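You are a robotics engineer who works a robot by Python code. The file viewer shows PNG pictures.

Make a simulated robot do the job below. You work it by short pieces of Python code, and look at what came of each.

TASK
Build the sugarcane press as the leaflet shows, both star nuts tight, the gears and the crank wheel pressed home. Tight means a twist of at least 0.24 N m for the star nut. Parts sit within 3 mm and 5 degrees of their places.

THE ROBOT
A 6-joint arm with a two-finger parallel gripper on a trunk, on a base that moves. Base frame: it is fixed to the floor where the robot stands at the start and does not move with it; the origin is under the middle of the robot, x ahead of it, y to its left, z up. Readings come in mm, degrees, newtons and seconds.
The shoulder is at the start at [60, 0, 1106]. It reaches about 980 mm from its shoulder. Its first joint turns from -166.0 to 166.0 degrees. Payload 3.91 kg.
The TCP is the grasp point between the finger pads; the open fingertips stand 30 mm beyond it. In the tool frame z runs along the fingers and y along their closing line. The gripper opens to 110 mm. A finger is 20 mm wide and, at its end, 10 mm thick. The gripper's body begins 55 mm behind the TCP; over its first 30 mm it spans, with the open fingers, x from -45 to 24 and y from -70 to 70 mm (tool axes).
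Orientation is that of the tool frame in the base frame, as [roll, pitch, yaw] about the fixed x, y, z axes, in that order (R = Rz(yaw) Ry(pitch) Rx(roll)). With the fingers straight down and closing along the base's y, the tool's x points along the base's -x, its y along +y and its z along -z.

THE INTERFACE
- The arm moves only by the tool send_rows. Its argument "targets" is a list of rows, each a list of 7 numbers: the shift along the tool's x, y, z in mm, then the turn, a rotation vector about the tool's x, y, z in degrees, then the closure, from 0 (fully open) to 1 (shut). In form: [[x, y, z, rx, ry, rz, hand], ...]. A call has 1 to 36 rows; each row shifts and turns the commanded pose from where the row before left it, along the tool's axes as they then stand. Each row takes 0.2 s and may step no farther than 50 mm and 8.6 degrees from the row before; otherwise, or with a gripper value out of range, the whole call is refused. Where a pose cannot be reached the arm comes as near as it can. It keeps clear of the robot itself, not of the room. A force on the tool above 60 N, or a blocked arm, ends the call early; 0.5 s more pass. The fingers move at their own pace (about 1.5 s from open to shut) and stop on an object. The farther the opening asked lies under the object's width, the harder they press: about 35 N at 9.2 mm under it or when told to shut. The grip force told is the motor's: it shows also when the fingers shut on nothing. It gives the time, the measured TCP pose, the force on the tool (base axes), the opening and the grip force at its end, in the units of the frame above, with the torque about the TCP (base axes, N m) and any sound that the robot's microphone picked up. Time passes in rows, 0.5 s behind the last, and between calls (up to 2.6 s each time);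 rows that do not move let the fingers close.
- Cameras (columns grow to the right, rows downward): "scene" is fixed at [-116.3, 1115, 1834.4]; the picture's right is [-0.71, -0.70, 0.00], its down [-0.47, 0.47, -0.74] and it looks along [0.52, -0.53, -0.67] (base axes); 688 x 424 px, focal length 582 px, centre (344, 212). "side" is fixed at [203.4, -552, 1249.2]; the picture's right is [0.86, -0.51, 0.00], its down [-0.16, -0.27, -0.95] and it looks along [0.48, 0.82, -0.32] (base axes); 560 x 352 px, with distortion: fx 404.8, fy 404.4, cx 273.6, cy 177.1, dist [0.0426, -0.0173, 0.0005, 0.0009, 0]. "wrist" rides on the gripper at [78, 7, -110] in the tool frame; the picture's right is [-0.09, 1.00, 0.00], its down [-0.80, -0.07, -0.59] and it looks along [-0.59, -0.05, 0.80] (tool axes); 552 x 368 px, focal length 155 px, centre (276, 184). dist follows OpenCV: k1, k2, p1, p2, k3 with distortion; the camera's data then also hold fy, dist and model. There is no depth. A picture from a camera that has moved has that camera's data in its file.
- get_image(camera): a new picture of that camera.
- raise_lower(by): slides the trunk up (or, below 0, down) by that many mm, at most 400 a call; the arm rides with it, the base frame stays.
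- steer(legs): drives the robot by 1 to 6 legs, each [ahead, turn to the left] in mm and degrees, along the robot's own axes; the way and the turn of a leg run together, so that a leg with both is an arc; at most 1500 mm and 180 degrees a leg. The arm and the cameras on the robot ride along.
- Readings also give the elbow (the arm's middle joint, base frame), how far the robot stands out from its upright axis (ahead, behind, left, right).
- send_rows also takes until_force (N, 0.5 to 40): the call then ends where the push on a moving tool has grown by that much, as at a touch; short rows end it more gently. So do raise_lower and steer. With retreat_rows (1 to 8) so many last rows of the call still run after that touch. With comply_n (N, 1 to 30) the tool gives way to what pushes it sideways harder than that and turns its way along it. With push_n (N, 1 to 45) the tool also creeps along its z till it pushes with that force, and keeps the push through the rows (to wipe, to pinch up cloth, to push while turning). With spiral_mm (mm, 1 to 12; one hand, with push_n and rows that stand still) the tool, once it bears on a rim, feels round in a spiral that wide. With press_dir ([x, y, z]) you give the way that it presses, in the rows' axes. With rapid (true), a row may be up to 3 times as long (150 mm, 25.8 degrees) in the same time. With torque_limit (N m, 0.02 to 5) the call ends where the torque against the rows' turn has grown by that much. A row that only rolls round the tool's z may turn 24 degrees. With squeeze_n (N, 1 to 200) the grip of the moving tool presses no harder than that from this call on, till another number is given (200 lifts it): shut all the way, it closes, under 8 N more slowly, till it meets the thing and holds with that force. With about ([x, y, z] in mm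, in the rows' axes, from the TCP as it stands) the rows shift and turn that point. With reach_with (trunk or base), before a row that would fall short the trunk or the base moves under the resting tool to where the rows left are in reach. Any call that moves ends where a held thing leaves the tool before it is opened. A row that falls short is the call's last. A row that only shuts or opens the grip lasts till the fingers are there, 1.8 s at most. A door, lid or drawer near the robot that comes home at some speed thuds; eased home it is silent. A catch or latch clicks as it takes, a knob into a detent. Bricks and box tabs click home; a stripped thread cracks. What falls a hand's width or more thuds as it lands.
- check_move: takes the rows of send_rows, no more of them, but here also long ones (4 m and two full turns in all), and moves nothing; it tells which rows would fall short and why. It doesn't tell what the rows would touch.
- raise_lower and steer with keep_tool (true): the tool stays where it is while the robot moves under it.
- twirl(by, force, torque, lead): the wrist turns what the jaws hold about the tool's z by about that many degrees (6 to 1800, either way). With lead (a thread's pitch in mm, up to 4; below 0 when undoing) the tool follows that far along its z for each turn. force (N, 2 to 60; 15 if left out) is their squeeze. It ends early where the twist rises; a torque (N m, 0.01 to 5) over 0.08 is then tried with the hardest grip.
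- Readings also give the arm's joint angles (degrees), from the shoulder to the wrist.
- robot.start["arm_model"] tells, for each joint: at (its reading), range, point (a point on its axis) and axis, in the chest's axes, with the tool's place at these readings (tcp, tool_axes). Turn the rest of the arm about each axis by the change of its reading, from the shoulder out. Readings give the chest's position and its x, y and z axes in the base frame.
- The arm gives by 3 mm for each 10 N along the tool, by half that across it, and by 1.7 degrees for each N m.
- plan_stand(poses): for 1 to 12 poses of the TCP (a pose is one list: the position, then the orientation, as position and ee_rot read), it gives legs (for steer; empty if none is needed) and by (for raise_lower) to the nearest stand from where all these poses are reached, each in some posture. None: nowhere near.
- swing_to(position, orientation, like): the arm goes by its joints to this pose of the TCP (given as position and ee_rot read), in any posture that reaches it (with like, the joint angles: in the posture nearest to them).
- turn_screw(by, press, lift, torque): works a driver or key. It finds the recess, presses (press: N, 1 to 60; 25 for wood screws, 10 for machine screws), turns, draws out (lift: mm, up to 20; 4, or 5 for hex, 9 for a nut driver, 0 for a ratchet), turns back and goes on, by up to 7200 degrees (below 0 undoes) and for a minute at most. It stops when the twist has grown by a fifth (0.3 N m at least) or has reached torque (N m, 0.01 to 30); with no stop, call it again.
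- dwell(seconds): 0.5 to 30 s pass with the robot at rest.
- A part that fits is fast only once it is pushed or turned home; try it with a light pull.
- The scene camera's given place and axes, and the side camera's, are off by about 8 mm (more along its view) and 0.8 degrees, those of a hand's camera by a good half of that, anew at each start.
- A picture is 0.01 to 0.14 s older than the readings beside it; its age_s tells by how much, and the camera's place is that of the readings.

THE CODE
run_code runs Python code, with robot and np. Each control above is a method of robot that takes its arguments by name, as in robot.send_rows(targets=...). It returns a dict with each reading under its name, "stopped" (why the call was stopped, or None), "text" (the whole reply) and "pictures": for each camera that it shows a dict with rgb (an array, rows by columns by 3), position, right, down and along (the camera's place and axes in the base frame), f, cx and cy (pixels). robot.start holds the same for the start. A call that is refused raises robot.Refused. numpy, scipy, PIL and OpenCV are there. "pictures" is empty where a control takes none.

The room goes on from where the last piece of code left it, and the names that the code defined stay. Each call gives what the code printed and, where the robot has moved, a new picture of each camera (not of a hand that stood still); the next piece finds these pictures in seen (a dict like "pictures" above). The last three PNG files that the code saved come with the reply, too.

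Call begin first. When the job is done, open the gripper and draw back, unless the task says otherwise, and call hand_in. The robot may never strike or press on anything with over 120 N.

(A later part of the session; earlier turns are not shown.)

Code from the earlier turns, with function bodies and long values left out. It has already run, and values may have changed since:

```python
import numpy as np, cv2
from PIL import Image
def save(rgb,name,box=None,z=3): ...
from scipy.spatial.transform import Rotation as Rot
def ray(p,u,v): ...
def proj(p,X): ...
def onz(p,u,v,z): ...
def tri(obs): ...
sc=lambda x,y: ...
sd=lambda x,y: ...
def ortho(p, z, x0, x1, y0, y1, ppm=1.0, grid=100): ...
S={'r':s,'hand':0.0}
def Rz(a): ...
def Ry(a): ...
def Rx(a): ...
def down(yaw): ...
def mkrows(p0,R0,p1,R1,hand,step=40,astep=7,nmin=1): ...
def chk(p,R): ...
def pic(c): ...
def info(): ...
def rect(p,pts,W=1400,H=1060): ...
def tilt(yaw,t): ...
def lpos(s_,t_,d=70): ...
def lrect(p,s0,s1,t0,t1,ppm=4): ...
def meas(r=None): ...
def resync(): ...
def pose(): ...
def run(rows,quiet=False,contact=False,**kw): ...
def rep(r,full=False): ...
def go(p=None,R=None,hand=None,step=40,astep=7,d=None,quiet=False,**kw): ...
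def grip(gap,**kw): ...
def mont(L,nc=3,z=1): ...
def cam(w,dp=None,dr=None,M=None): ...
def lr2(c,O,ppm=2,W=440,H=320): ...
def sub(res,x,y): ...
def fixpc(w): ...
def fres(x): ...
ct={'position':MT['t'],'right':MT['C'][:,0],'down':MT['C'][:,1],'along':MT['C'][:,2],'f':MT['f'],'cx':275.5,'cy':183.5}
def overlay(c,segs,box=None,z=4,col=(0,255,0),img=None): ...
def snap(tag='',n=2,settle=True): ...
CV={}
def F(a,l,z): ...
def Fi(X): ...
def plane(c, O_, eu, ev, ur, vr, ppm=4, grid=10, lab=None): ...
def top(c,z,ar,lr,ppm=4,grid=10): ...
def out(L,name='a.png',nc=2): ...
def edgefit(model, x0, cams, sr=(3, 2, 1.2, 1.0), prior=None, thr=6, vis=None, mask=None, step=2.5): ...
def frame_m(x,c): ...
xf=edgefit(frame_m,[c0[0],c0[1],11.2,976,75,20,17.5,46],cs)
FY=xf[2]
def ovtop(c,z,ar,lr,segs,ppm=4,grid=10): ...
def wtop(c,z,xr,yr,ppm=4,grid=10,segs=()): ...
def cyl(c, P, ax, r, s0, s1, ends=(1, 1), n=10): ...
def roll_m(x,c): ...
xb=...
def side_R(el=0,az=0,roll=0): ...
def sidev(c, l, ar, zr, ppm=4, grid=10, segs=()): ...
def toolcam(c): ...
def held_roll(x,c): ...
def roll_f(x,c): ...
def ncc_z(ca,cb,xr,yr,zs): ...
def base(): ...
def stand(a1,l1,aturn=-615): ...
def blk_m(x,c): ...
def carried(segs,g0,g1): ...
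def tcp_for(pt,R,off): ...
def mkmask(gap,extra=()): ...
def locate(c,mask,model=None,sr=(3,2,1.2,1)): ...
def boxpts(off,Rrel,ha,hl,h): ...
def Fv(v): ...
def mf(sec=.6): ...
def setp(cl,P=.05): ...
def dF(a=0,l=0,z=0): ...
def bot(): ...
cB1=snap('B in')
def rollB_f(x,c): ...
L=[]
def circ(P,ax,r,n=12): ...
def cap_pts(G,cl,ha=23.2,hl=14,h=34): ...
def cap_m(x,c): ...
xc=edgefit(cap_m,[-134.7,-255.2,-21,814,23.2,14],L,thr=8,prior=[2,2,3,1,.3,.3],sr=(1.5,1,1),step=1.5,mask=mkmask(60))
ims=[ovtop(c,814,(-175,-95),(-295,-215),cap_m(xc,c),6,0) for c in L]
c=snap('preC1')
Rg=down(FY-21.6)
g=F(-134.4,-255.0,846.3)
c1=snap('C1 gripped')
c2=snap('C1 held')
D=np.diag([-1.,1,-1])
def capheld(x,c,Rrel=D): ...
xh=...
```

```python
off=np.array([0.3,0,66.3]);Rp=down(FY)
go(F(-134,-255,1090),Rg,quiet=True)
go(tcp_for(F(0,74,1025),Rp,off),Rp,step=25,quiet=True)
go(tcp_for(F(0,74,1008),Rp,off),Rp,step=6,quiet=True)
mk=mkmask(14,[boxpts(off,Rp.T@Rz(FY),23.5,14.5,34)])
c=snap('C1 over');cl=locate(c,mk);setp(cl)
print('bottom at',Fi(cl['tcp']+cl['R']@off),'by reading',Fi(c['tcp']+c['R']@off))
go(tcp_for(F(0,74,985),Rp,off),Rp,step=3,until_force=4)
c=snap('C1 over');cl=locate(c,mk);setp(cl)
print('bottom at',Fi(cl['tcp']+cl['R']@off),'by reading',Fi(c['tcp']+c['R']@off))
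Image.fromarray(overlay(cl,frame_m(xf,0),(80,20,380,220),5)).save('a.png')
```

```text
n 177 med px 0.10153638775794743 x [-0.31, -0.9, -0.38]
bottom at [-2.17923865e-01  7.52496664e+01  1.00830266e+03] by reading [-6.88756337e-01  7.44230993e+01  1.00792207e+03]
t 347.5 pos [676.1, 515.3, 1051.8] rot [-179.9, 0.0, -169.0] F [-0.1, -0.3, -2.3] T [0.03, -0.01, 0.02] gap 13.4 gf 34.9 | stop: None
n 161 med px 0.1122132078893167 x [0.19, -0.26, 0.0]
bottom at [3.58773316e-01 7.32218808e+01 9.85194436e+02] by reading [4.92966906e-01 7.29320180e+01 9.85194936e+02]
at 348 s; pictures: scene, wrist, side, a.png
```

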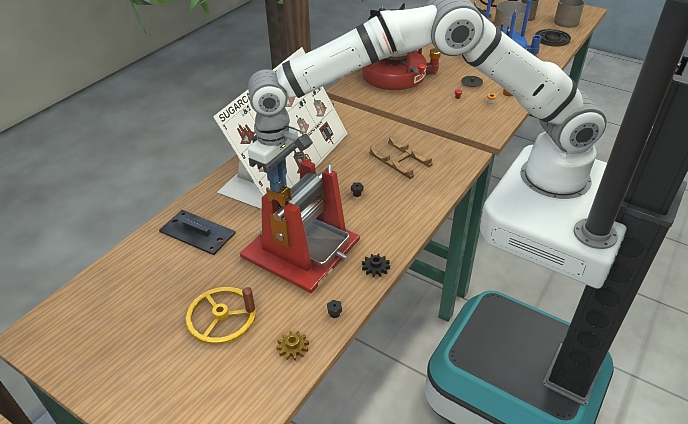

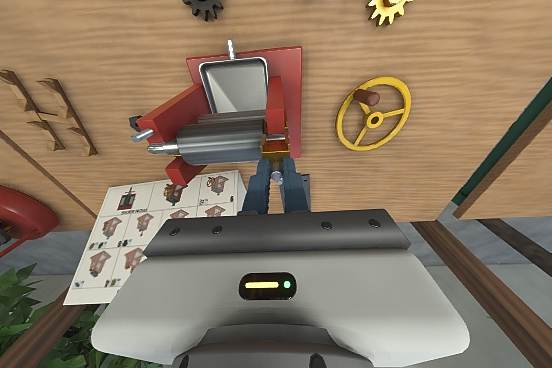

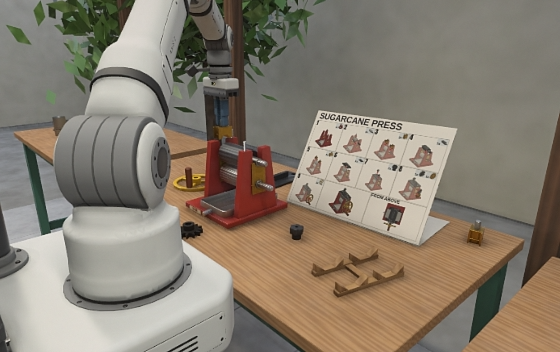

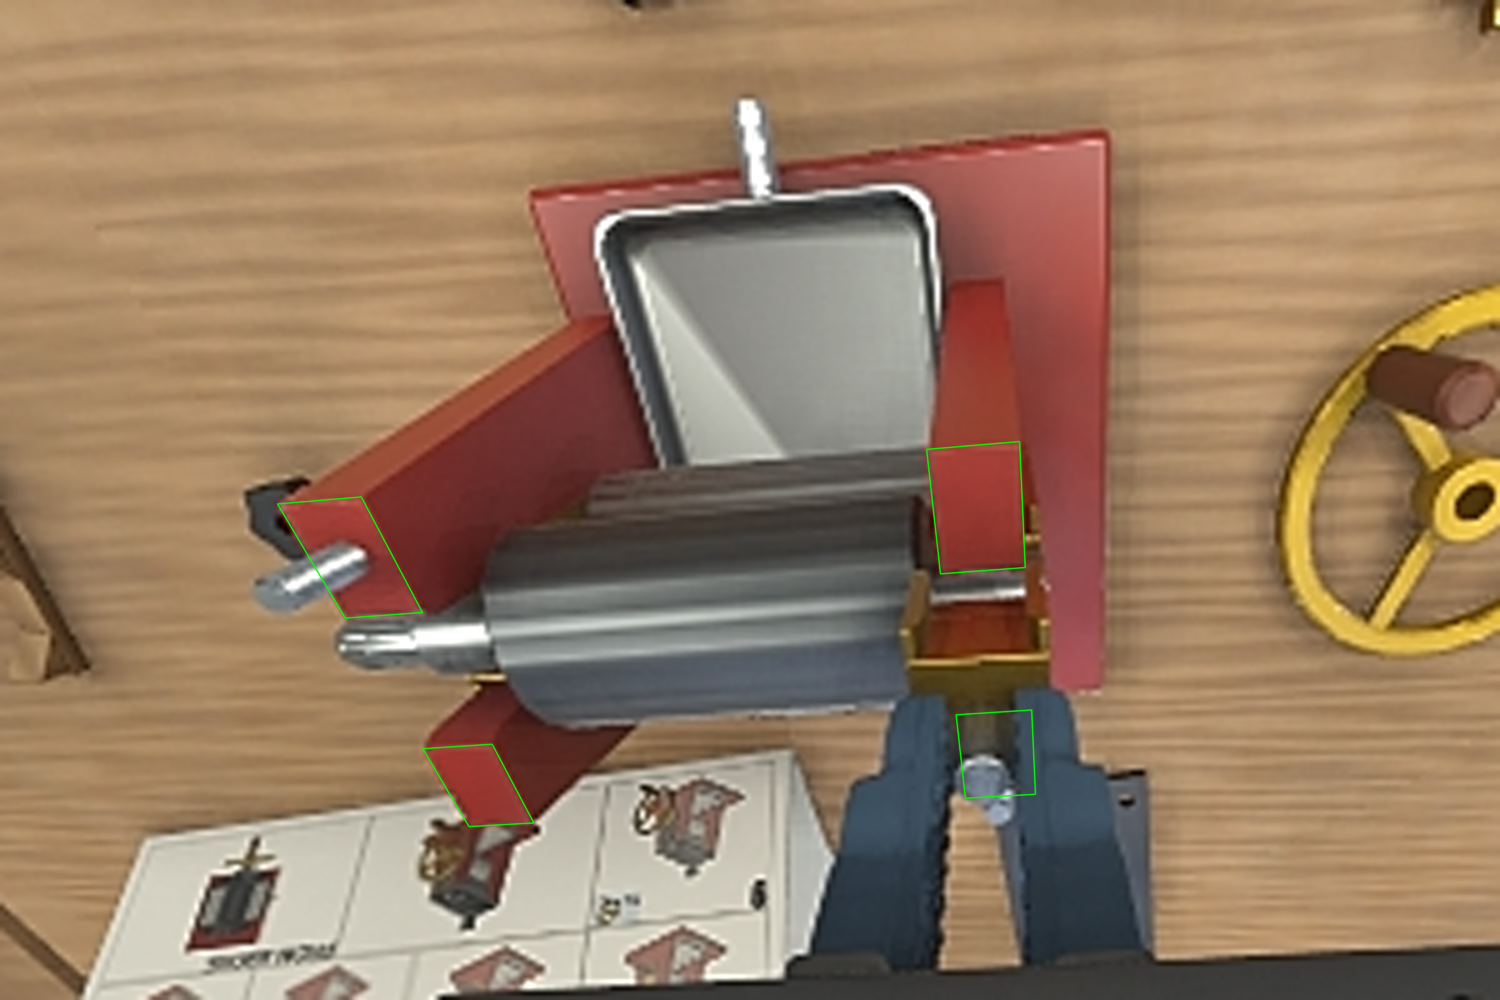

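```python
go(d=dF(-.3,.8,-2),quiet=True)
r=go(d=dF(0,0,-14),step=1.5,until_force=5);print(mf(),bot())
if not r['stopped']:
    r=go(d=dF(0,0,-16),step=2,until_force=5);print(mf(),bot())
if not r['stopped']:
    r=go(d=dF(0,0,-14),step=1,until_force=7);print(mf(),bot())
c=snap('C1 set');cl=locate(c,mk);print('bottom at',Fi(cl['tcp']+cl['R']@off))
```

```text
t 350.9 pos [674.9, 515.6, 1035.0] rot [-179.9, 0.0, -169.0] F [-0.2, 0.1, -3.0] T [-0.01, 0.05, -0.05] gap 13.4 gf 35.2 | stop: None
[ 0.05599118 -0.1329097  -2.59      ] [  0.   73.7 969.1]
t 353.5 pos [675.0, 515.6, 1019.6] rot [-179.9, 0.0, -169.0] F [0.2, 0.6, -2.0] T [-0.02, -0.02, -0.01] gap 13.4 gf 34.7 | stop: None
[ 0.24241335  0.09610291 -2.52      ] [  0.   73.6 953.2]
t 357.0 pos [674.3, 515.9, 1013.1] rot [-179.9, 0.0, -169.0] F [-0.8, 0.7, -1.0] T [0.01, 0.01, 0.04] gap 13.4 gf 35.0 | stop: stopped in row 12: the force on the tool changed by as much as was asked; the commanded pose now lies on the row's line, as far along as the tool got
[-0.15108391  0.00858202 -1.23      ] [-6.000e-01  7.380e+01  9.468e+02]
n 148 med px 0.10342666023574205 x [-0.27, -0.34, -0.27]
bottom at [-4.48182763e-01  7.40696776e+01  9.46639104e+02]
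at 358 s; pictures: scene, wrist, side
```

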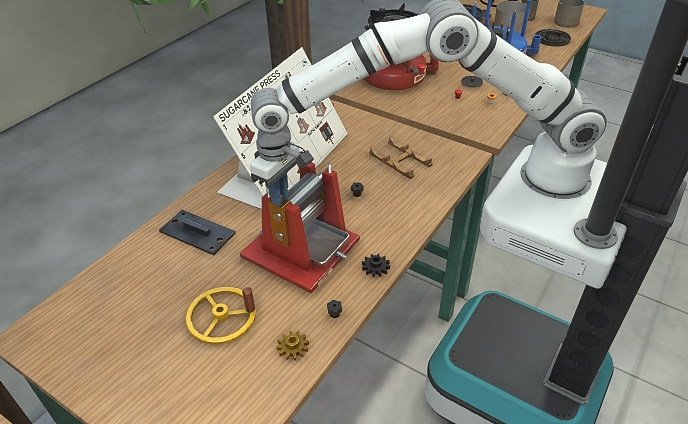

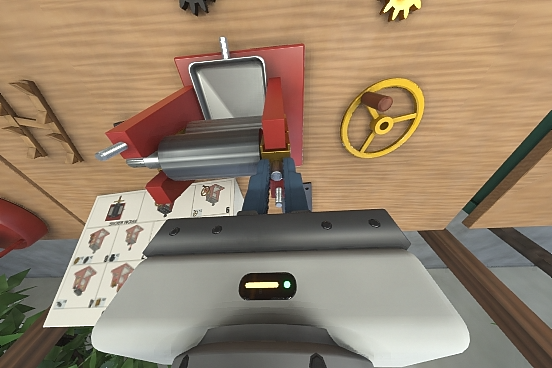

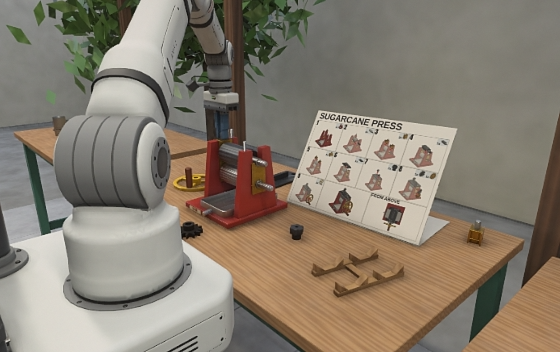

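```python
grip(30)
go(d=[0,0,30],step=8,until_force=6)
go(F(0,74,1090),None,quiet=True)
xc=edgefit(cap_m,[307,-543.5,14,814,23.2,14],[CV[44],CV[45],CV[47]],thr=8,prior=[2,2,3,.3,.3,.3],sr=(1.5,1,1),step=1.5,mask=mkmask(70))
Rg=tilt(FY+xc[2],15);tip=F(xc[0],xc[1],818.5)+Rz(FY+xc[2])@[2,0,0];g=tip-30*Rg[:,2]
go(F(50,-540,1090),down(FY),hand=1-34/110,quiet=True)
go(F(200,-570,950),Rg,quiet=True)
go(g+[0,0,28],Rg,step=20)
c=snap('preC2')
xc2=edgefit(cap_m,xc,[c],thr=8,prior=[2,2,2,.3,.1,.1],sr=(1.5,1),step=1.5,mask=mkmask(34))
Image.fromarray(overlay(c,cap_m(xc,c),(215,90,335,220),7)).save('b.png')
print(Fi(c['tcp']),Fi(g));info()
```

```text
t 359.0 pos [674.5, 516.1, 1012.8] rot [-179.9, 0.0, -169.0] F [-0.3, 0.0, 0.7] T [0.0, 0.01, -0.01] gap 30.4 gf 0.1 | stop: None
   > mean force: [-0.05, 0.03, -0.21]
t 360.8 pos [675.1, 516.1, 1042.6] rot [-179.9, 0.0, -169.0] F [0.1, -0.2, -0.8] T [0.0, -0.02, 0.01] gap 30.4 gf 0.0 | stop: None
n 336 med px 0.21743349914965188 x [307.88, -543.51, 15.17, 813.77, 22.37, 14.53]
  (off by [-2.3 -3.3 -0.3] )
t 368.9 pos [1089.4, -33.7, 877.4] rot [-179.9, 15.1, -154.0] F [-0.5, -0.1, -0.1] T [0.05, 0.01, -0.02] gap 34.5 gf 0.0 | stop: None
n 105 med px 0.17425580398344745 x [307.43, -543.76, 15.32, 813.75, 22.37, 14.33]
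[ 303.15834925 -544.64799738  876.17445691] [ 302.31924898 -545.01531213  847.47777479]
{'joint angles': [13.0, 74.0, 0.0, 38.3, 8.7, 54.7, -32.5], 'elbow': [684.2, -45.5, 1178.9], 'trunk travel left (down, up)': [-531.0, 79.0], 'robot x, y, heading': [233.5, -40.2, 10.9], 'chest position': [231.1, -39.1, 1106.6], 'stands out': [876.0, 260.0, 263.0, 263.0]}
at 369 s; pictures: scene, wrist, side, b.png
```

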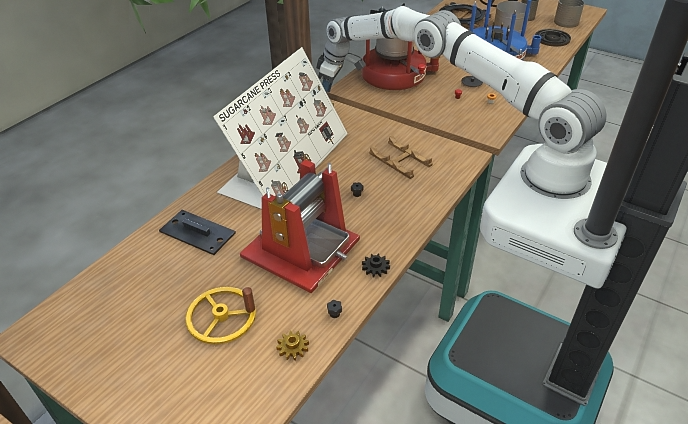

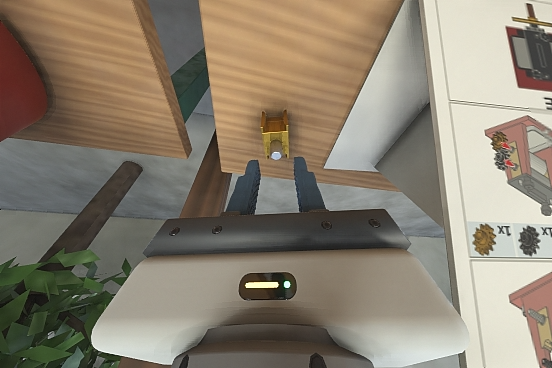

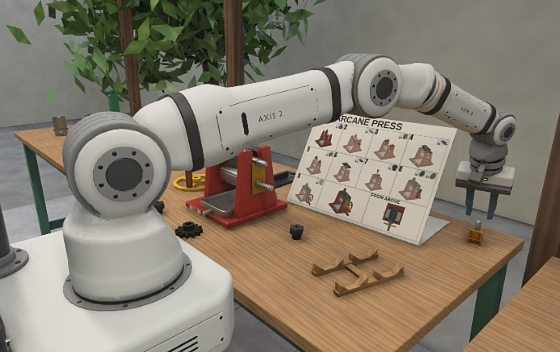

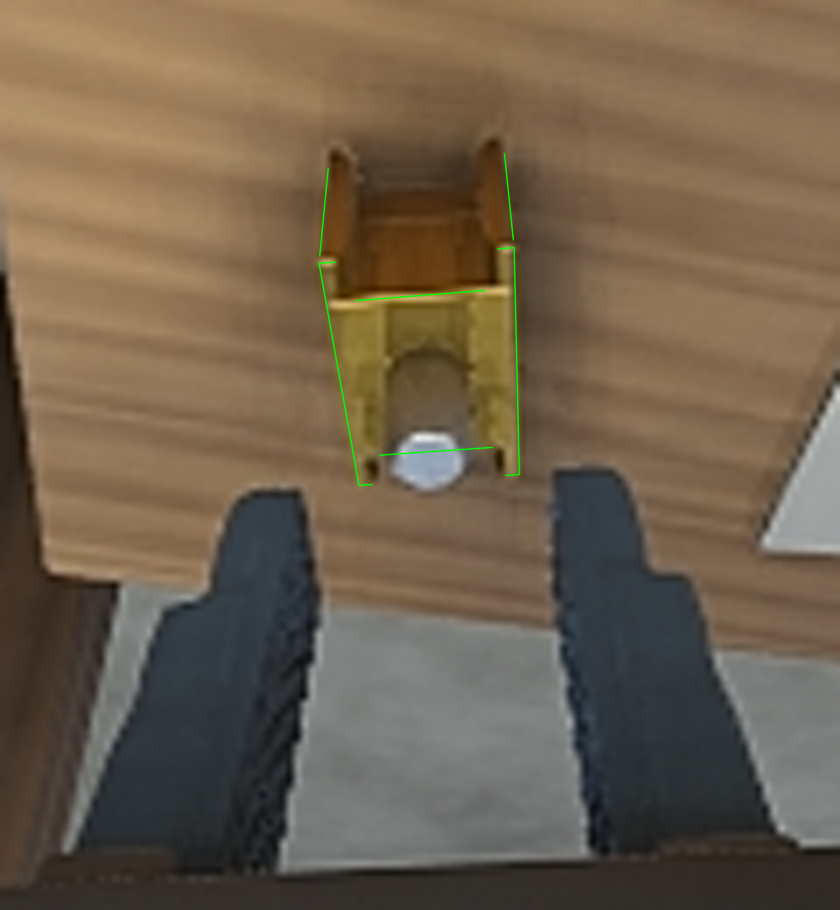

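```python
g=g+dF(-.3,-.2,0)
go(g,Rg,step=4,until_force=4)
grip(0)
c1=snap('C2 gripped')
go(d=dF(-5,0,25),step=8);print(mf())
c2=snap('C2 held')
Rrel=Rg.T@Rz(FY+xc[2])
top0=c1['R'].T@(F(307.6,-543.6,813.7)-c1['tcp']);print(top0)
xh=edgefit(lambda x,c:capheld(x,c,Rrel),[*top0,0,0],[toolcam(c2)],thr=8,prior=[1,.7,.3,1,.5],sr=(1.5,1,1),step=1,mask=np.full((368,552),255,np.uint8))
out([overlay(c1,cap_m(xc,c1),(235,110,315,200),9),overlay(toolcam(c2),capheld(xh,ct,Rrel),(235,110,315,200),9)])
```

```text
t 371.5 pos [1089.2, -37.4, 847.8] rot [-179.9, 15.1, -154.0] F [-0.5, 0.7, 1.1] T [-0.02, 0.05, 0.0] gap 34.5 gf 0.1 | stop: None
t 372.7 pos [1089.2, -35.3, 847.1] rot [-179.9, 15.1, -154.0] F [0.2, 0.7, 0.2] T [-0.01, -0.02, -0.02] gap 13.2 gf 34.8 | stop: None
   > mean force: [0.16, 0.18, -0.05]
t 374.5 pos [1083.9, -36.9, 873.3] rot [-179.9, 15.1, -154.0] F [-0.5, 1.1, -3.2] T [0.0, 0.03, -0.04] gap 13.2 gf 35.2 | stop: None
[-0.0652155  -0.18096115 -2.15      ]
[ 3.64750442  1.30730597 33.77877891]
Traceback (most recent call last):
  File "code51", line 10, in <module>
    xh=edgefit(lambda x,c:capheld(x,c,Rrel),[*top0,0,0],[toolcam(c2)],thr=8,prior=[1,.7,.3,1,.5],sr=(1.5,1,1),step=1,mask=np.full((368,552),255,np.uint8))
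  File "code14", line 34, in edgefit
    sol=least_squares(f,x,loss='cauchy');x=sol.x
  File "code14", line 31, in f
    X,_,_=samples(x_,c,N);o.append(((proj(c,X)-qq)*nn).sum(1)[ok]/.35)
                                     ~~~~~~~~~^~~
ValueError: operands could not be broadcast together with shapes (135,2) (163,2)
at 376 s; pictures: scene, wrist, side
```

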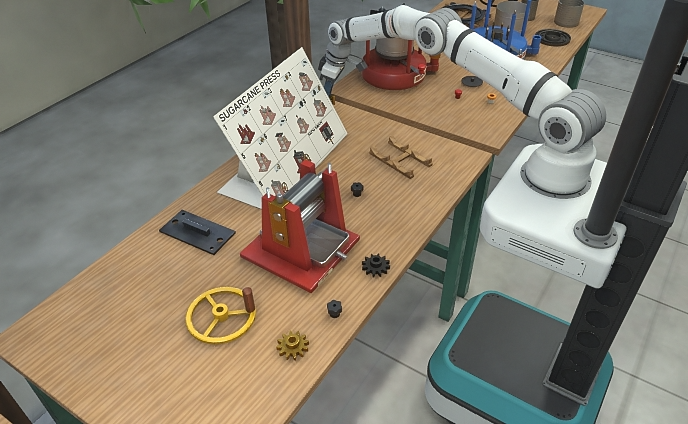

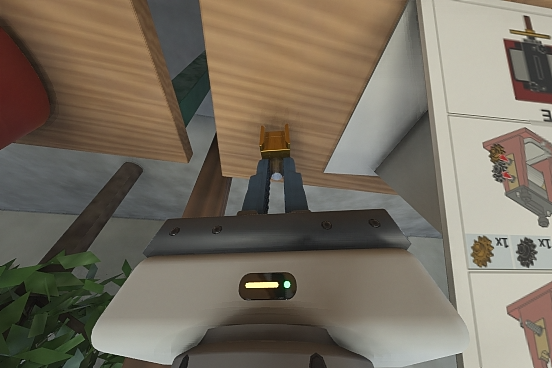

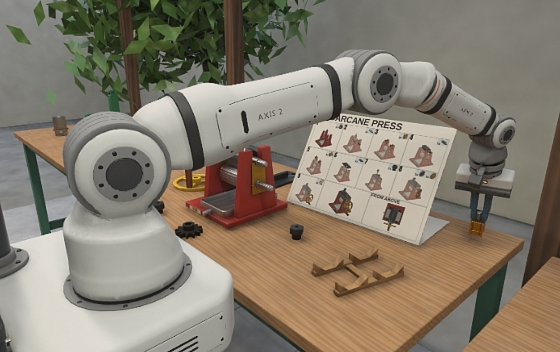

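```python
def capheld(x,c,Rrel=D):
    Rr=Rrel@Rz(x[3])@Ry(x[4]);G=lambda u,v,z:np.array(x[:3])+Rr@np.array([u,v,z])
    o=[[G(-23.2,sv*11.5,0),G(-23.2,sv*14,0),G(-8,sv*14,0)] for sv in(1,-1)]+[[G(-15.6,-10,0),G(-15.6,10,0)]]
    o+=[[G(-23.2,sv*14,-2),G(-23.2,sv*14,-30)] for sv in(1,-1)]
    return o
FULL=np.full((368,552),255,np.uint8)
xh=edgefit(lambda x,c:capheld(x,c,Rrel),[top0[0],0,top0[2],0,0],[toolcam(c2)],thr=8,prior=[1,.7,.1,1,.3],sr=(1.5,1,1),step=1,mask=FULL)
out([overlay(c1,cap_m(xc,c1),(235,110,315,200),9),overlay(toolcam(c2),capheld(xh,ct,Rrel),(235,110,315,200),9)])
```

```text
n 110 med px 0.10306733823420088 x [3.66, -0.24, 31.63, -0.95, 0.1]
at 376 s; pictures: a.png
```

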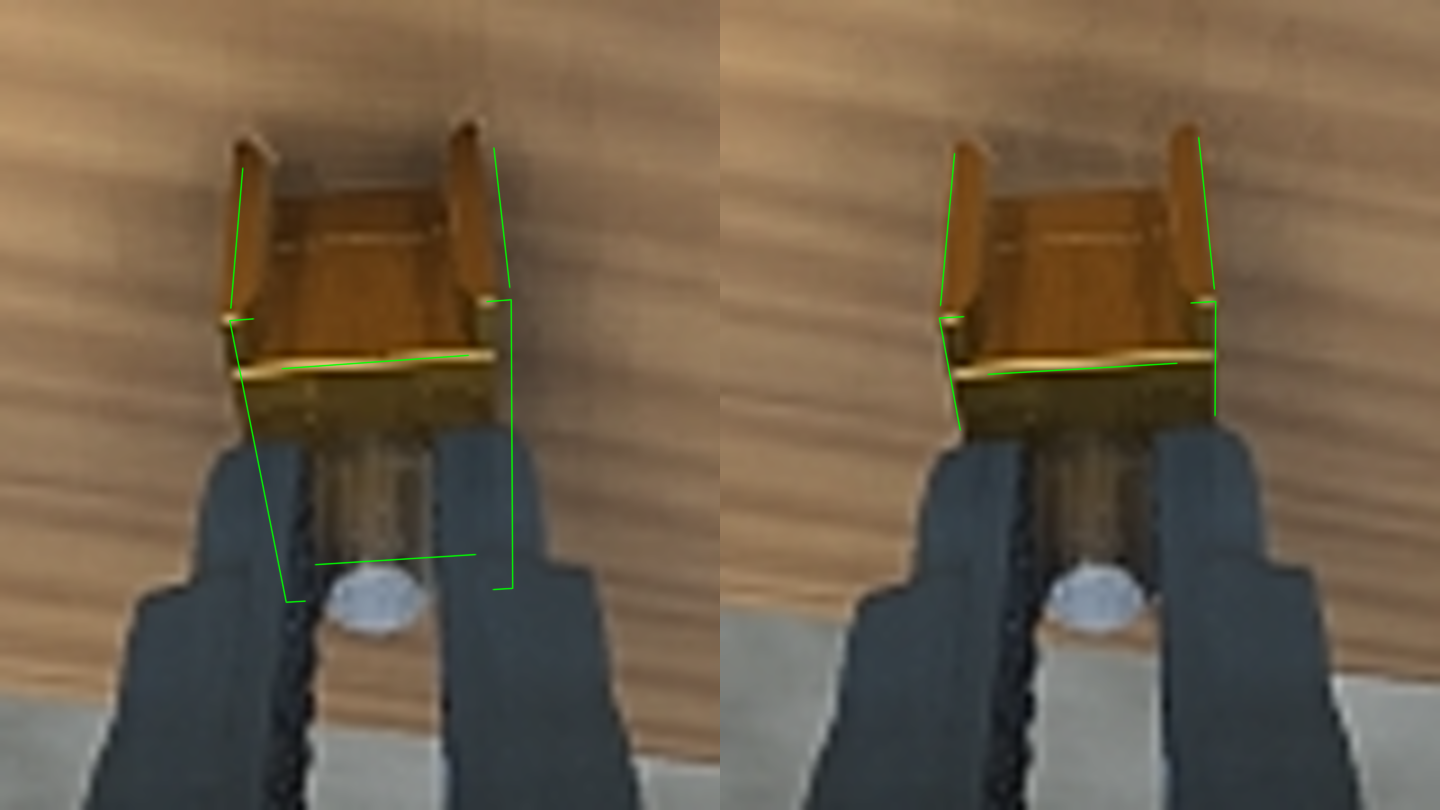

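```python
off=np.array([3.4,-.1,33.5])+Rrel@[0,0,-33.7];print(off)
Rp=tilt(FY+0.6,15)
go(F(200,-570,950),Rg,step=25,quiet=True);go(F(50,-500,1090),Rp,quiet=True)
go(tcp_for(F(0,-74,1025),Rp,off),Rp,step=25,quiet=True)
go(tcp_for(F(0,-74,1008),Rp,off),Rp,step=6,quiet=True)
mk=mkmask(14,[boxpts(off,Rp.T@Rz(FY),23.5,14.5,34)])
c=snap('C2 over');cl=locate(c,mk);setp(cl)
print('bottom at',Fi(cl['tcp']+cl['R']@off),'by reading',Fi(c['tcp']+c['R']@off))
go(tcp_for(F(0,-74,985),Rp,off),Rp,step=3,until_force=4)
c=snap('C2 over');cl=locate(c,mk);setp(cl)
print('bottom at',Fi(cl['tcp']+cl['R']@off),'by reading',Fi(c['tcp']+c['R']@off))
Image.fromarray(overlay(cl,frame_m(xf,0),(200,20,500,220),5)).save('a.png')
```

```text
[12.12220182 -0.1        66.05170035]
n 175 med px 0.19262630396812888 x [-0.16, -0.68, -0.77]
bottom at [-4.76908429e-01 -7.38094975e+01  1.00837098e+03] by reading [-7.58521107e-01 -7.44528369e+01  1.00760357e+03]
t 386.4 pos [696.9, 369.5, 1052.5] rot [-179.7, 14.8, -168.2] F [0.2, 0.5, -3.1] T [-0.01, -0.02, 0.04] gap 13.2 gf 35.0 | stop: None
n 165 med px 0.19600849184552097 x [-0.49, -0.84, -0.6]
bottom at [ 1.49448192e-01 -7.37542719e+01  9.85477885e+02] by reading [-4.87429886e-01 -7.44835988e+01  9.84882107e+02]
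at 387 s; pictures: scene, wrist, side, a.png
```

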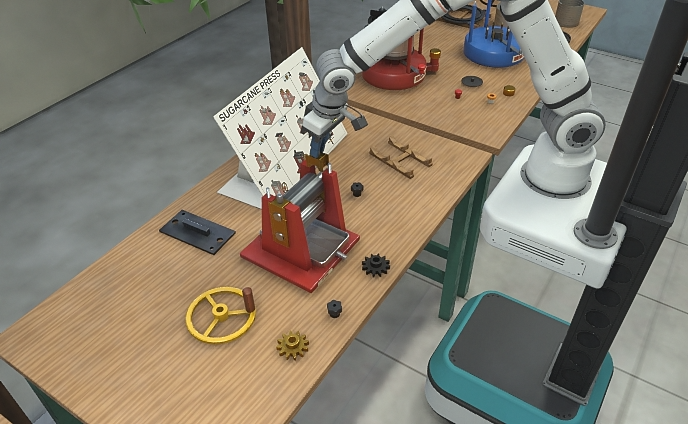

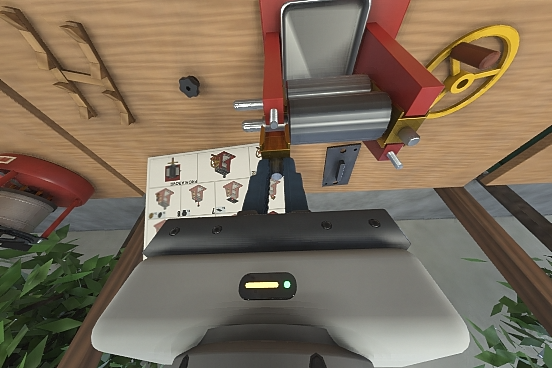

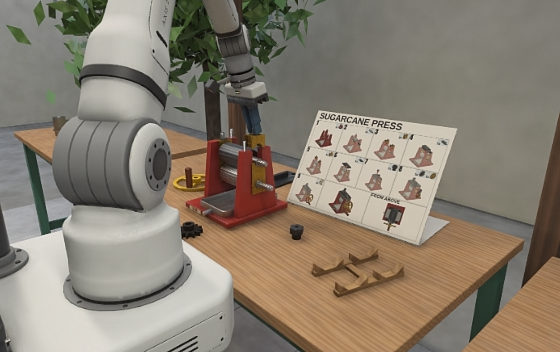

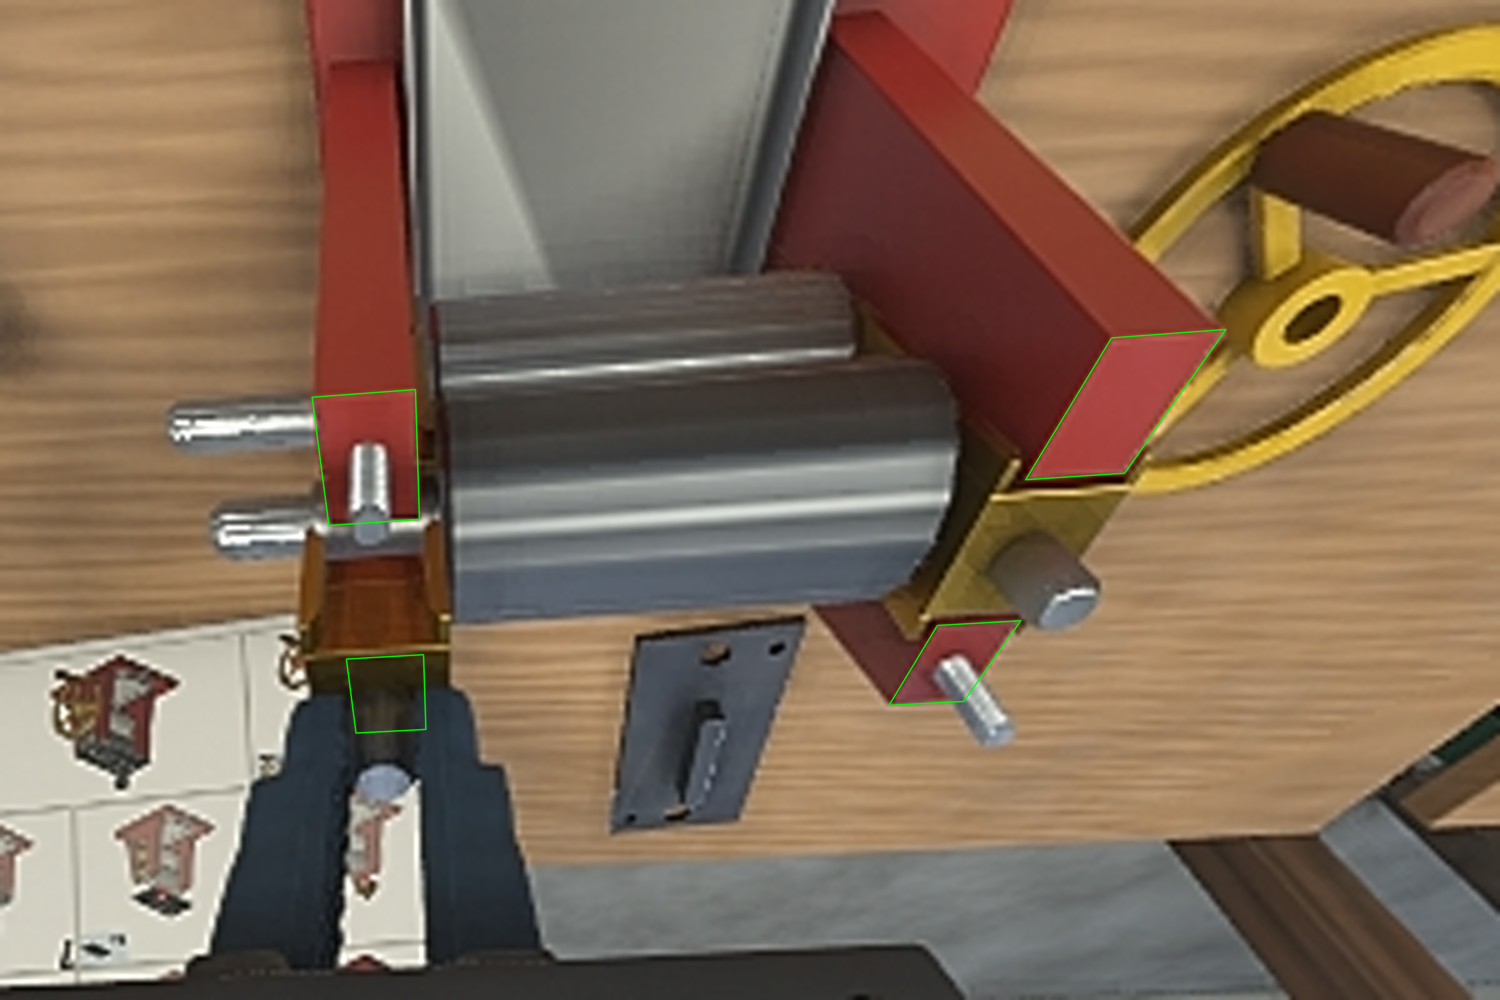

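```python
r=go(d=dF(0,-.2,-16),step=1.5,until_force=5);print(mf(),bot())
if not r['stopped']:
    r=go(d=dF(0,0,-16),step=2,until_force=5);print(mf(),bot())
if not r['stopped']:
    r=go(d=dF(0,0,-14),step=1,until_force=7);print(mf(),bot())
c=snap('C2 set');cl=locate(c,mk);print('bottom at',Fi(cl['tcp']+cl['R']@off))
```

```text
t 389.5 pos [697.9, 368.9, 1034.6] rot [179.9, 14.8, -168.7] F [-1.5, -0.1, -2.5] T [-0.01, 0.09, -0.02] gap 13.2 gf 35.0 | stop: None
[-0.95207623 -0.13323232 -2.46      ] [ 2.000e-01 -7.390e+01  9.692e+02]
t 392.0 pos [696.1, 368.9, 1020.0] rot [179.9, 14.9, -168.7] F [-0.4, -0.6, -2.5] T [-0.04, 0.07, 0.05] gap 13.2 gf 35.0 | stop: None
[-0.77028884 -0.30042486 -2.55      ] [ -0.  -74.  953.2]
t 395.4 pos [696.7, 369.5, 1013.8] rot [179.9, 15.2, -168.6] F [-0.2, -0.8, -1.3] T [0.03, 0.01, 0.03] gap 13.2 gf 34.9 | stop: stopped in row 11: the force on the tool changed by as much as was asked; the commanded pose now lies on the row's line, as far along as the tool got
[-0.04245175 -0.32786865 -2.1       ] [-2.000e-01 -7.410e+01  9.469e+02]
n 142 med px 0.18960406745389724 x [0.16, -0.69, -0.79]
bottom at [-4.12569568e-01 -7.34663609e+01  9.46978679e+02]
at 396 s; pictures: scene, wrist, side
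```

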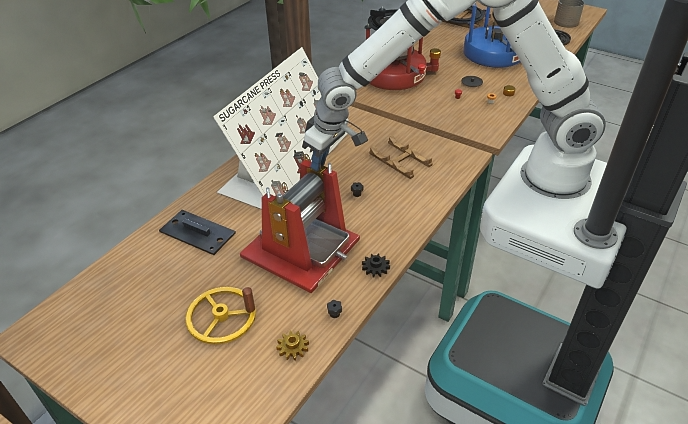

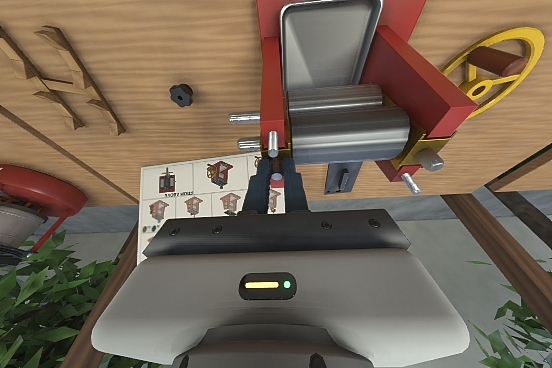

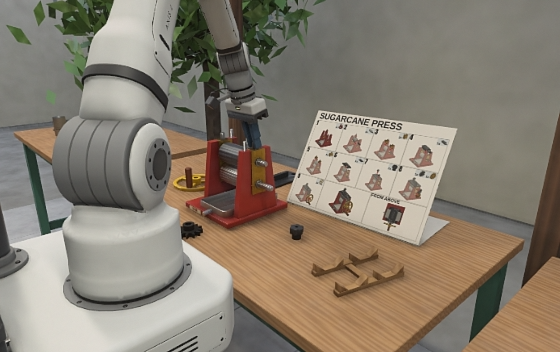

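```python
grip(30)
go(d=[0,0,30],step=8,until_force=6)
go(F(0,-74,1090),None,quiet=True)
stand(-540,-80)
L=[]
for a,l,z,yaw in [(50,-74,1045,0),(100,74,1045,0),(0,0,1045,90),(0,0,1045,-90),(30,0,1045,0)]:
    r=go(F(a,l,z),down(FY+yaw),hand=0,quiet=True)
    if r['stopped']: break
    c=snap('studs');L.append(c)
print([c['i'] for c in L])
out([top(c,1002,(-55,55),(-95,95),4) for c in L],'a.png',2)
```

```text
t 397.4 pos [697.1, 369.5, 1013.6] rot [179.5, 14.9, -168.7] F [-0.5, -0.5, 0.2] T [-0.01, -0.01, 0.0] gap 30.1 gf 0.1 | stop: None
   > mean force: [-0.21, -0.21, -0.51]
t 399.0 pos [697.4, 369.0, 1042.7] rot [179.5, 14.9, -168.7] F [0.0, 0.0, -0.2] T [-0.01, 0.0, -0.03] gap 30.1 gf 0.0 | stop: None
t 403.6 pos [577.3, 28.8, 1181.1] rot [-179.8, -0.1, -169.2] F [-0.2, -0.1, 0.3] T [-0.04, -0.07, -0.02] gap 30.1 gf 0.0 | stop: None
t 414.4 pos [514.3, 358.7, 1182.0] rot [-179.5, -0.2, -168.1] F [0.8, 0.7, -0.2] T [0.03, 0.02, 0.01] gap 30.1 gf 0.0 | stop: None
(np.float64(-616.7502842518943), np.float64(-60.939533869798254), np.float64(1.1069702637448078))
t 415.7 pos [590.2, 368.1, 1182.0] rot [-179.6, -0.2, -168.3] F [0.1, -0.2, 0.3] T [-0.01, -0.01, 0.0] gap 30.1 gf 0.1 | stop: None
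t 416.2 pos [591.2, 368.9, 1181.9] rot [-179.6, -0.2, -168.3] F [0.6, 0.8, -0.6] T [0.0, 0.03, 0.0] gap 30.1 gf 0.1 | stop: None
   > mean force: [0.44, 0.11, -0.3]
(np.float64(-540.0063624977527), np.float64(-61.08262053642692), np.float64(0.7440056316785864))
  (off by [-30.1  -2.2  -1.6] )
[72, 73, 74, 75, 76]
at 428 s; pictures: scene, wrist, side, a.png
```

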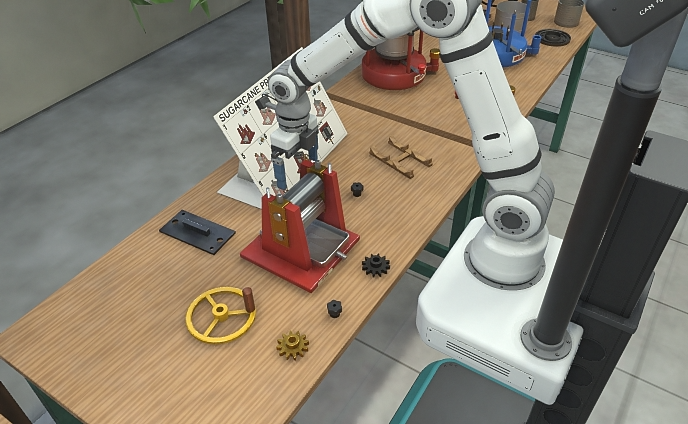

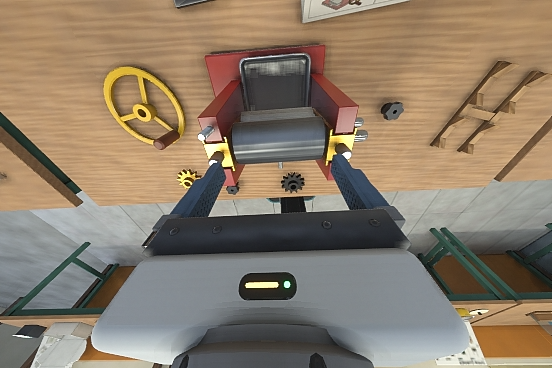

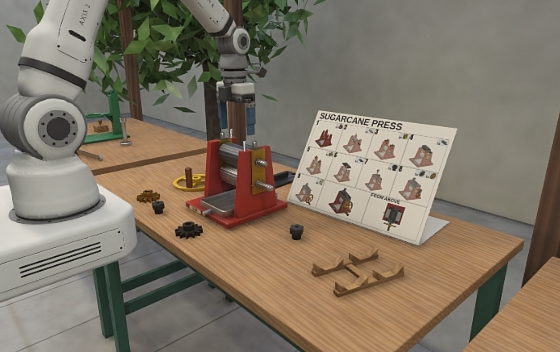

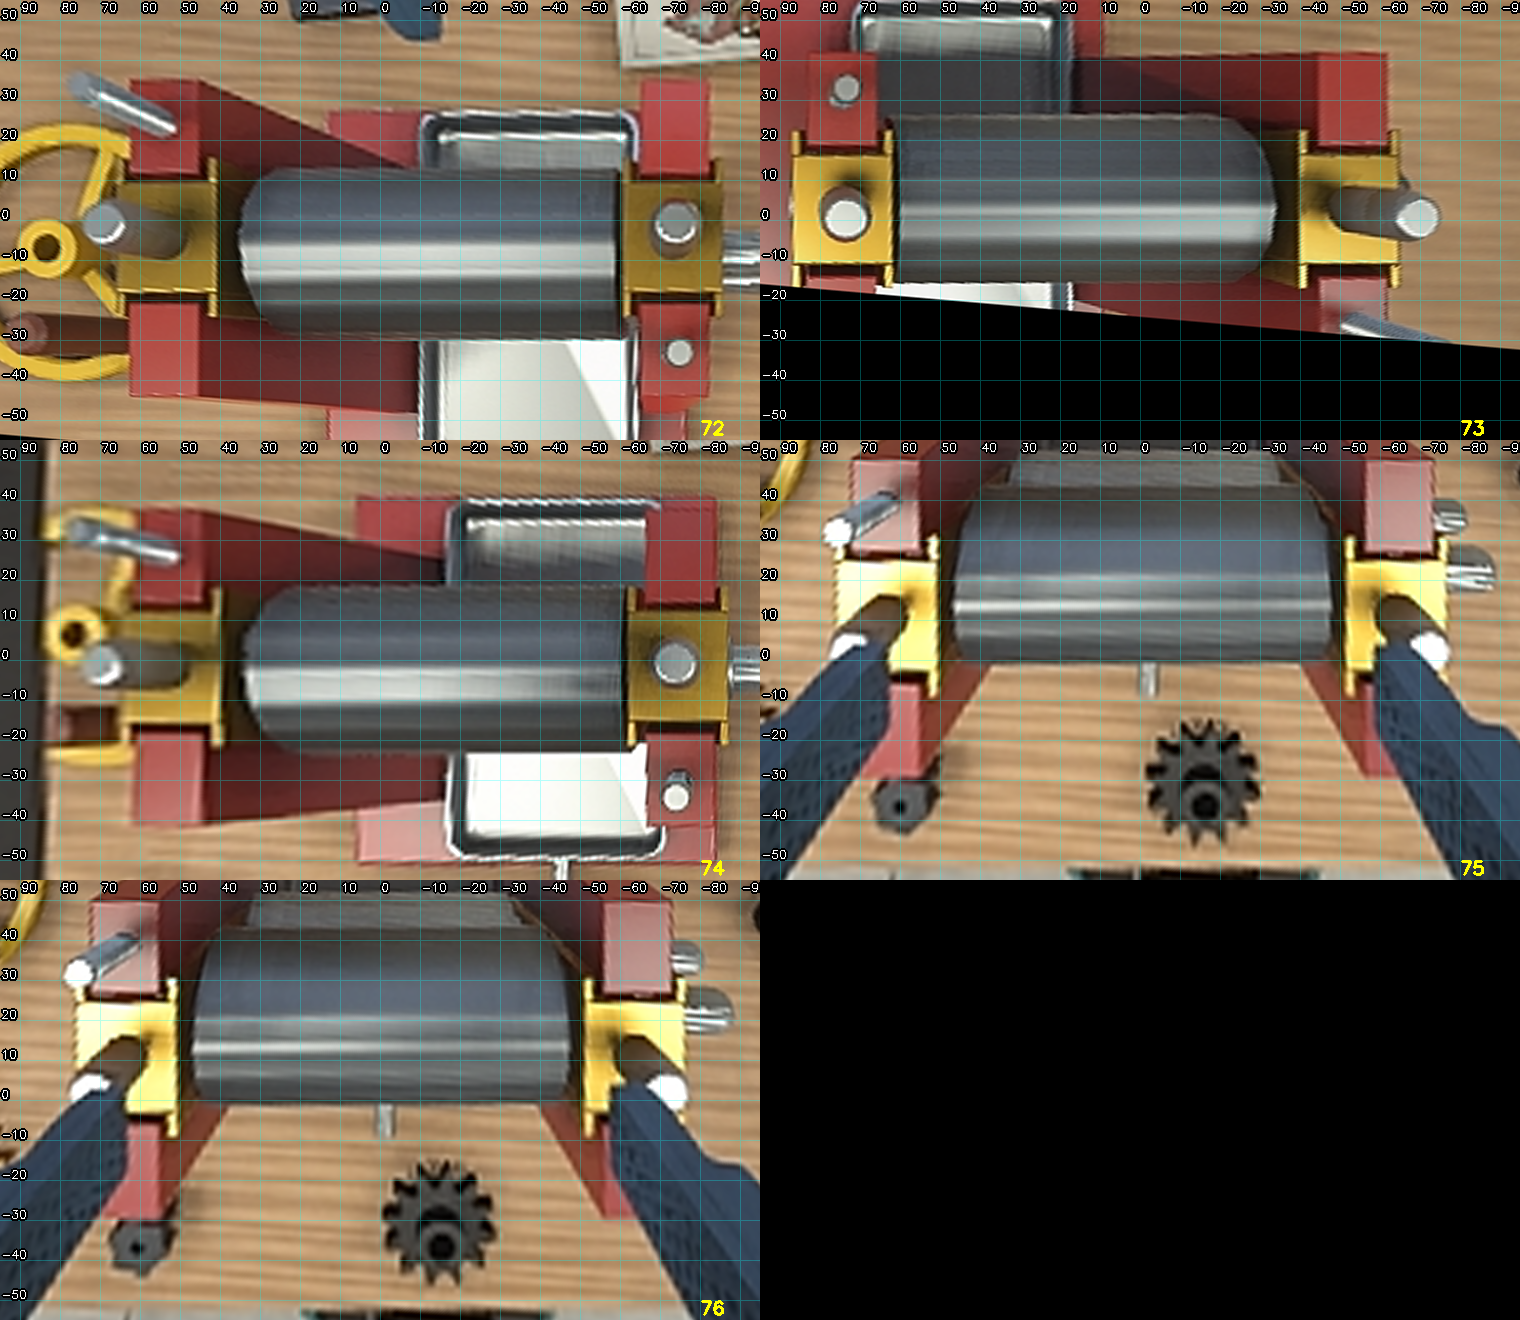

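```python
print(S['r']['text'])
r=run([[0,0,-15,0,0,0,0]]);resync()
p,R=pose();yaw=np.degrees(np.arctan2(-R[1,0],-R[0,0]))-FY;print(yaw,Fi(p))
info()
```

```text
clock: 428.2
position: [687.8, 446.7, 1043.4]
ee_rot: [179.3, -0.1, 11.7]
ft_force: [0.4, -0.6, 0.8]
mean force: [-0.04, -0.02, -0.05]
wrist_torque: [-0.02, 0.01, -0.04]
finger_gap: 109.7
gripper_force: 0.0
joint angles: [-7.1, 21.3, 0.0, 110.0, -0.9, 48.6, -172.4]
elbow: [399.5, 351.3, 1464.1]
trunk travel left (down, up): [-531.0, 79.0]
robot x, y, heading: [167.7, 279.1, 11.6]
stands out: [643.0, 260.0, 263.0, 263.0]
chest position: [169.2, 280.7, 1105.9]
chest axes: [[0.9796, 0.2008, -0.0001], [-0.2008, 0.9796, 0.0], [0.0001, 0.0, 1.0]]
t 428.8 pos [688.5, 445.9, 1058.2] rot [179.3, 0.0, 11.7] F [-0.3, 0.1, -0.1] T [0.01, -0.01, 0.0] gap 109.7 gf 0.1 | stop: None
-179.14572318452653 [5.02635835e-01 2.44723639e+00 1.05820000e+03]
{'joint angles': [-7.1, 20.1, 0.0, 109.1, -0.9, 50.7, -172.4], 'elbow': [394.1, 346.7, 1467.6], 'trunk travel left (down, up)': [-531.0, 79.0], 'robot x, y, heading': [167.7, 279.1, 11.6], 'chest position': [169.5, 280.8, 1105.9], 'stands out': [644.0, 260.0, 263.0, 263.0]}
at 429 s; pictures: scene, wrist, side
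```

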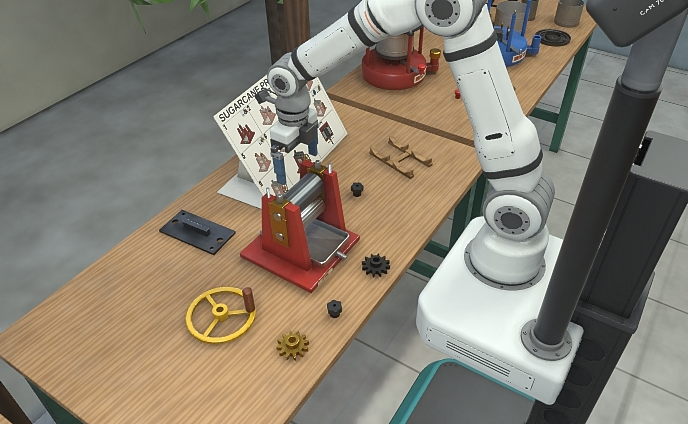

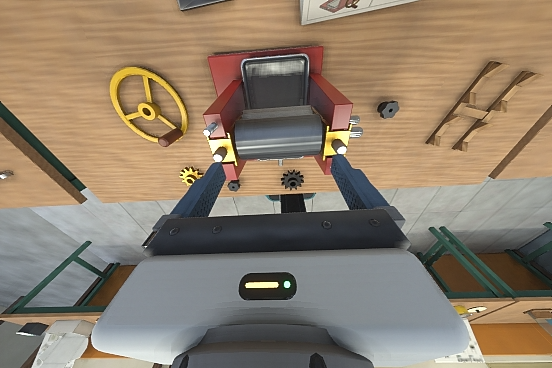

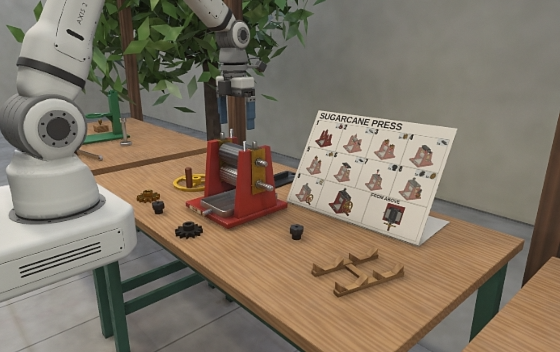

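```python
_go=go
def go(p=None,R=None,**kw):
    if R is not None:
        ang=np.degrees(Rot.from_matrix(S['R'].T@R).magnitude())
        assert ang<150,('big turn',ang)
    return _go(p,R,**kw)
go(F(0,0,1080),down(FY+90),quiet=True)
go(F(30,60,1080),down(FY),quiet=True)
go(F(230,130,1080),tilt(FY,10),quiet=True)
L=[]
for a,l,z,R in [(280,130,900,tilt(FY,15)),(330,140,900,tilt(FY,28))]:
    r=go(F(a,l,z),R,hand=1-70/110,step=25)
    if r['stopped']: break
    L.append(snap('P'))
info()
out([top(c,786,(160,370),(50,180),4) for c in L+[CV[36],CV[32]]],'a.png',4)
```

```text
t 438.6 pos [939.5, 622.6, 901.0] rot [-179.9, 15.0, -169.1] F [-0.1, -0.5, -0.8] T [-0.02, -0.03, 0.05] gap 69.6 gf 0.0 | stop: None
t 440.2 pos [987.6, 643.6, 900.0] rot [180.0, 28.3, -169.1] F [0.2, -0.2, -0.3] T [-0.04, 0.01, -0.03] gap 69.6 gf 0.0 | stop: None
{'joint angles': [-15.0, 70.6, 0.0, 44.4, -11.8, 38.2, 23.2], 'elbow': [577.4, 468.9, 1203.1], 'trunk travel left (down, up)': [-531.0, 79.0], 'robot x, y, heading': [167.7, 279.1, 11.6], 'chest position': [169.3, 280.7, 1105.9], 'stands out': [896.0, 260.0, 263.0, 263.0]}
at 441 s; pictures: scene, wrist, side
```

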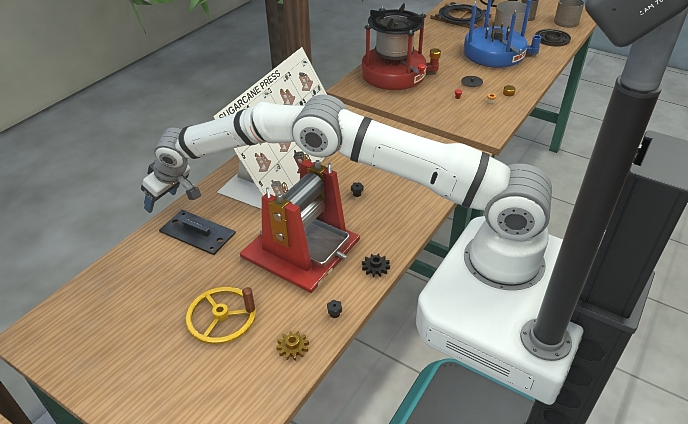

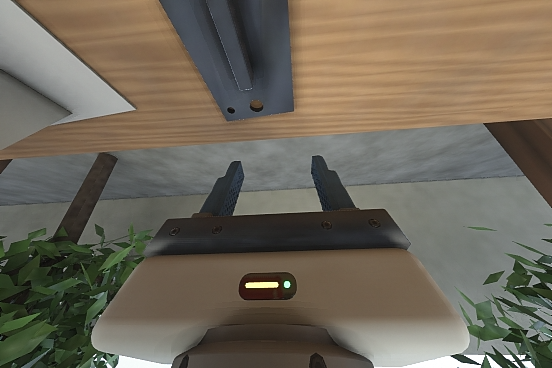

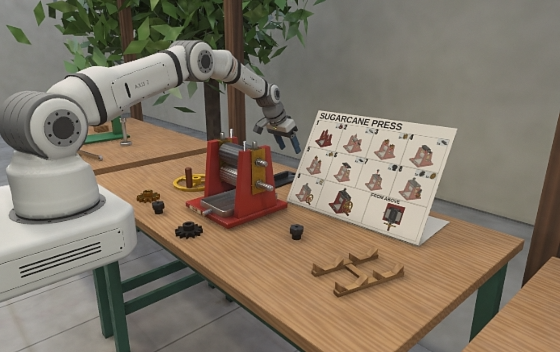

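```python
print(len(L),out)
im=mont([top(c,786,(160,370),(50,180),3.2) for c in L+[CV[36],CV[32]]],4);print(im.shape)
Image.fromarray(im).save('p.png')
```

```text
2 <function out at 0x7f52c65d4fe0>
(672, 1664, 3)
at 441 s; pictures: p.png
```

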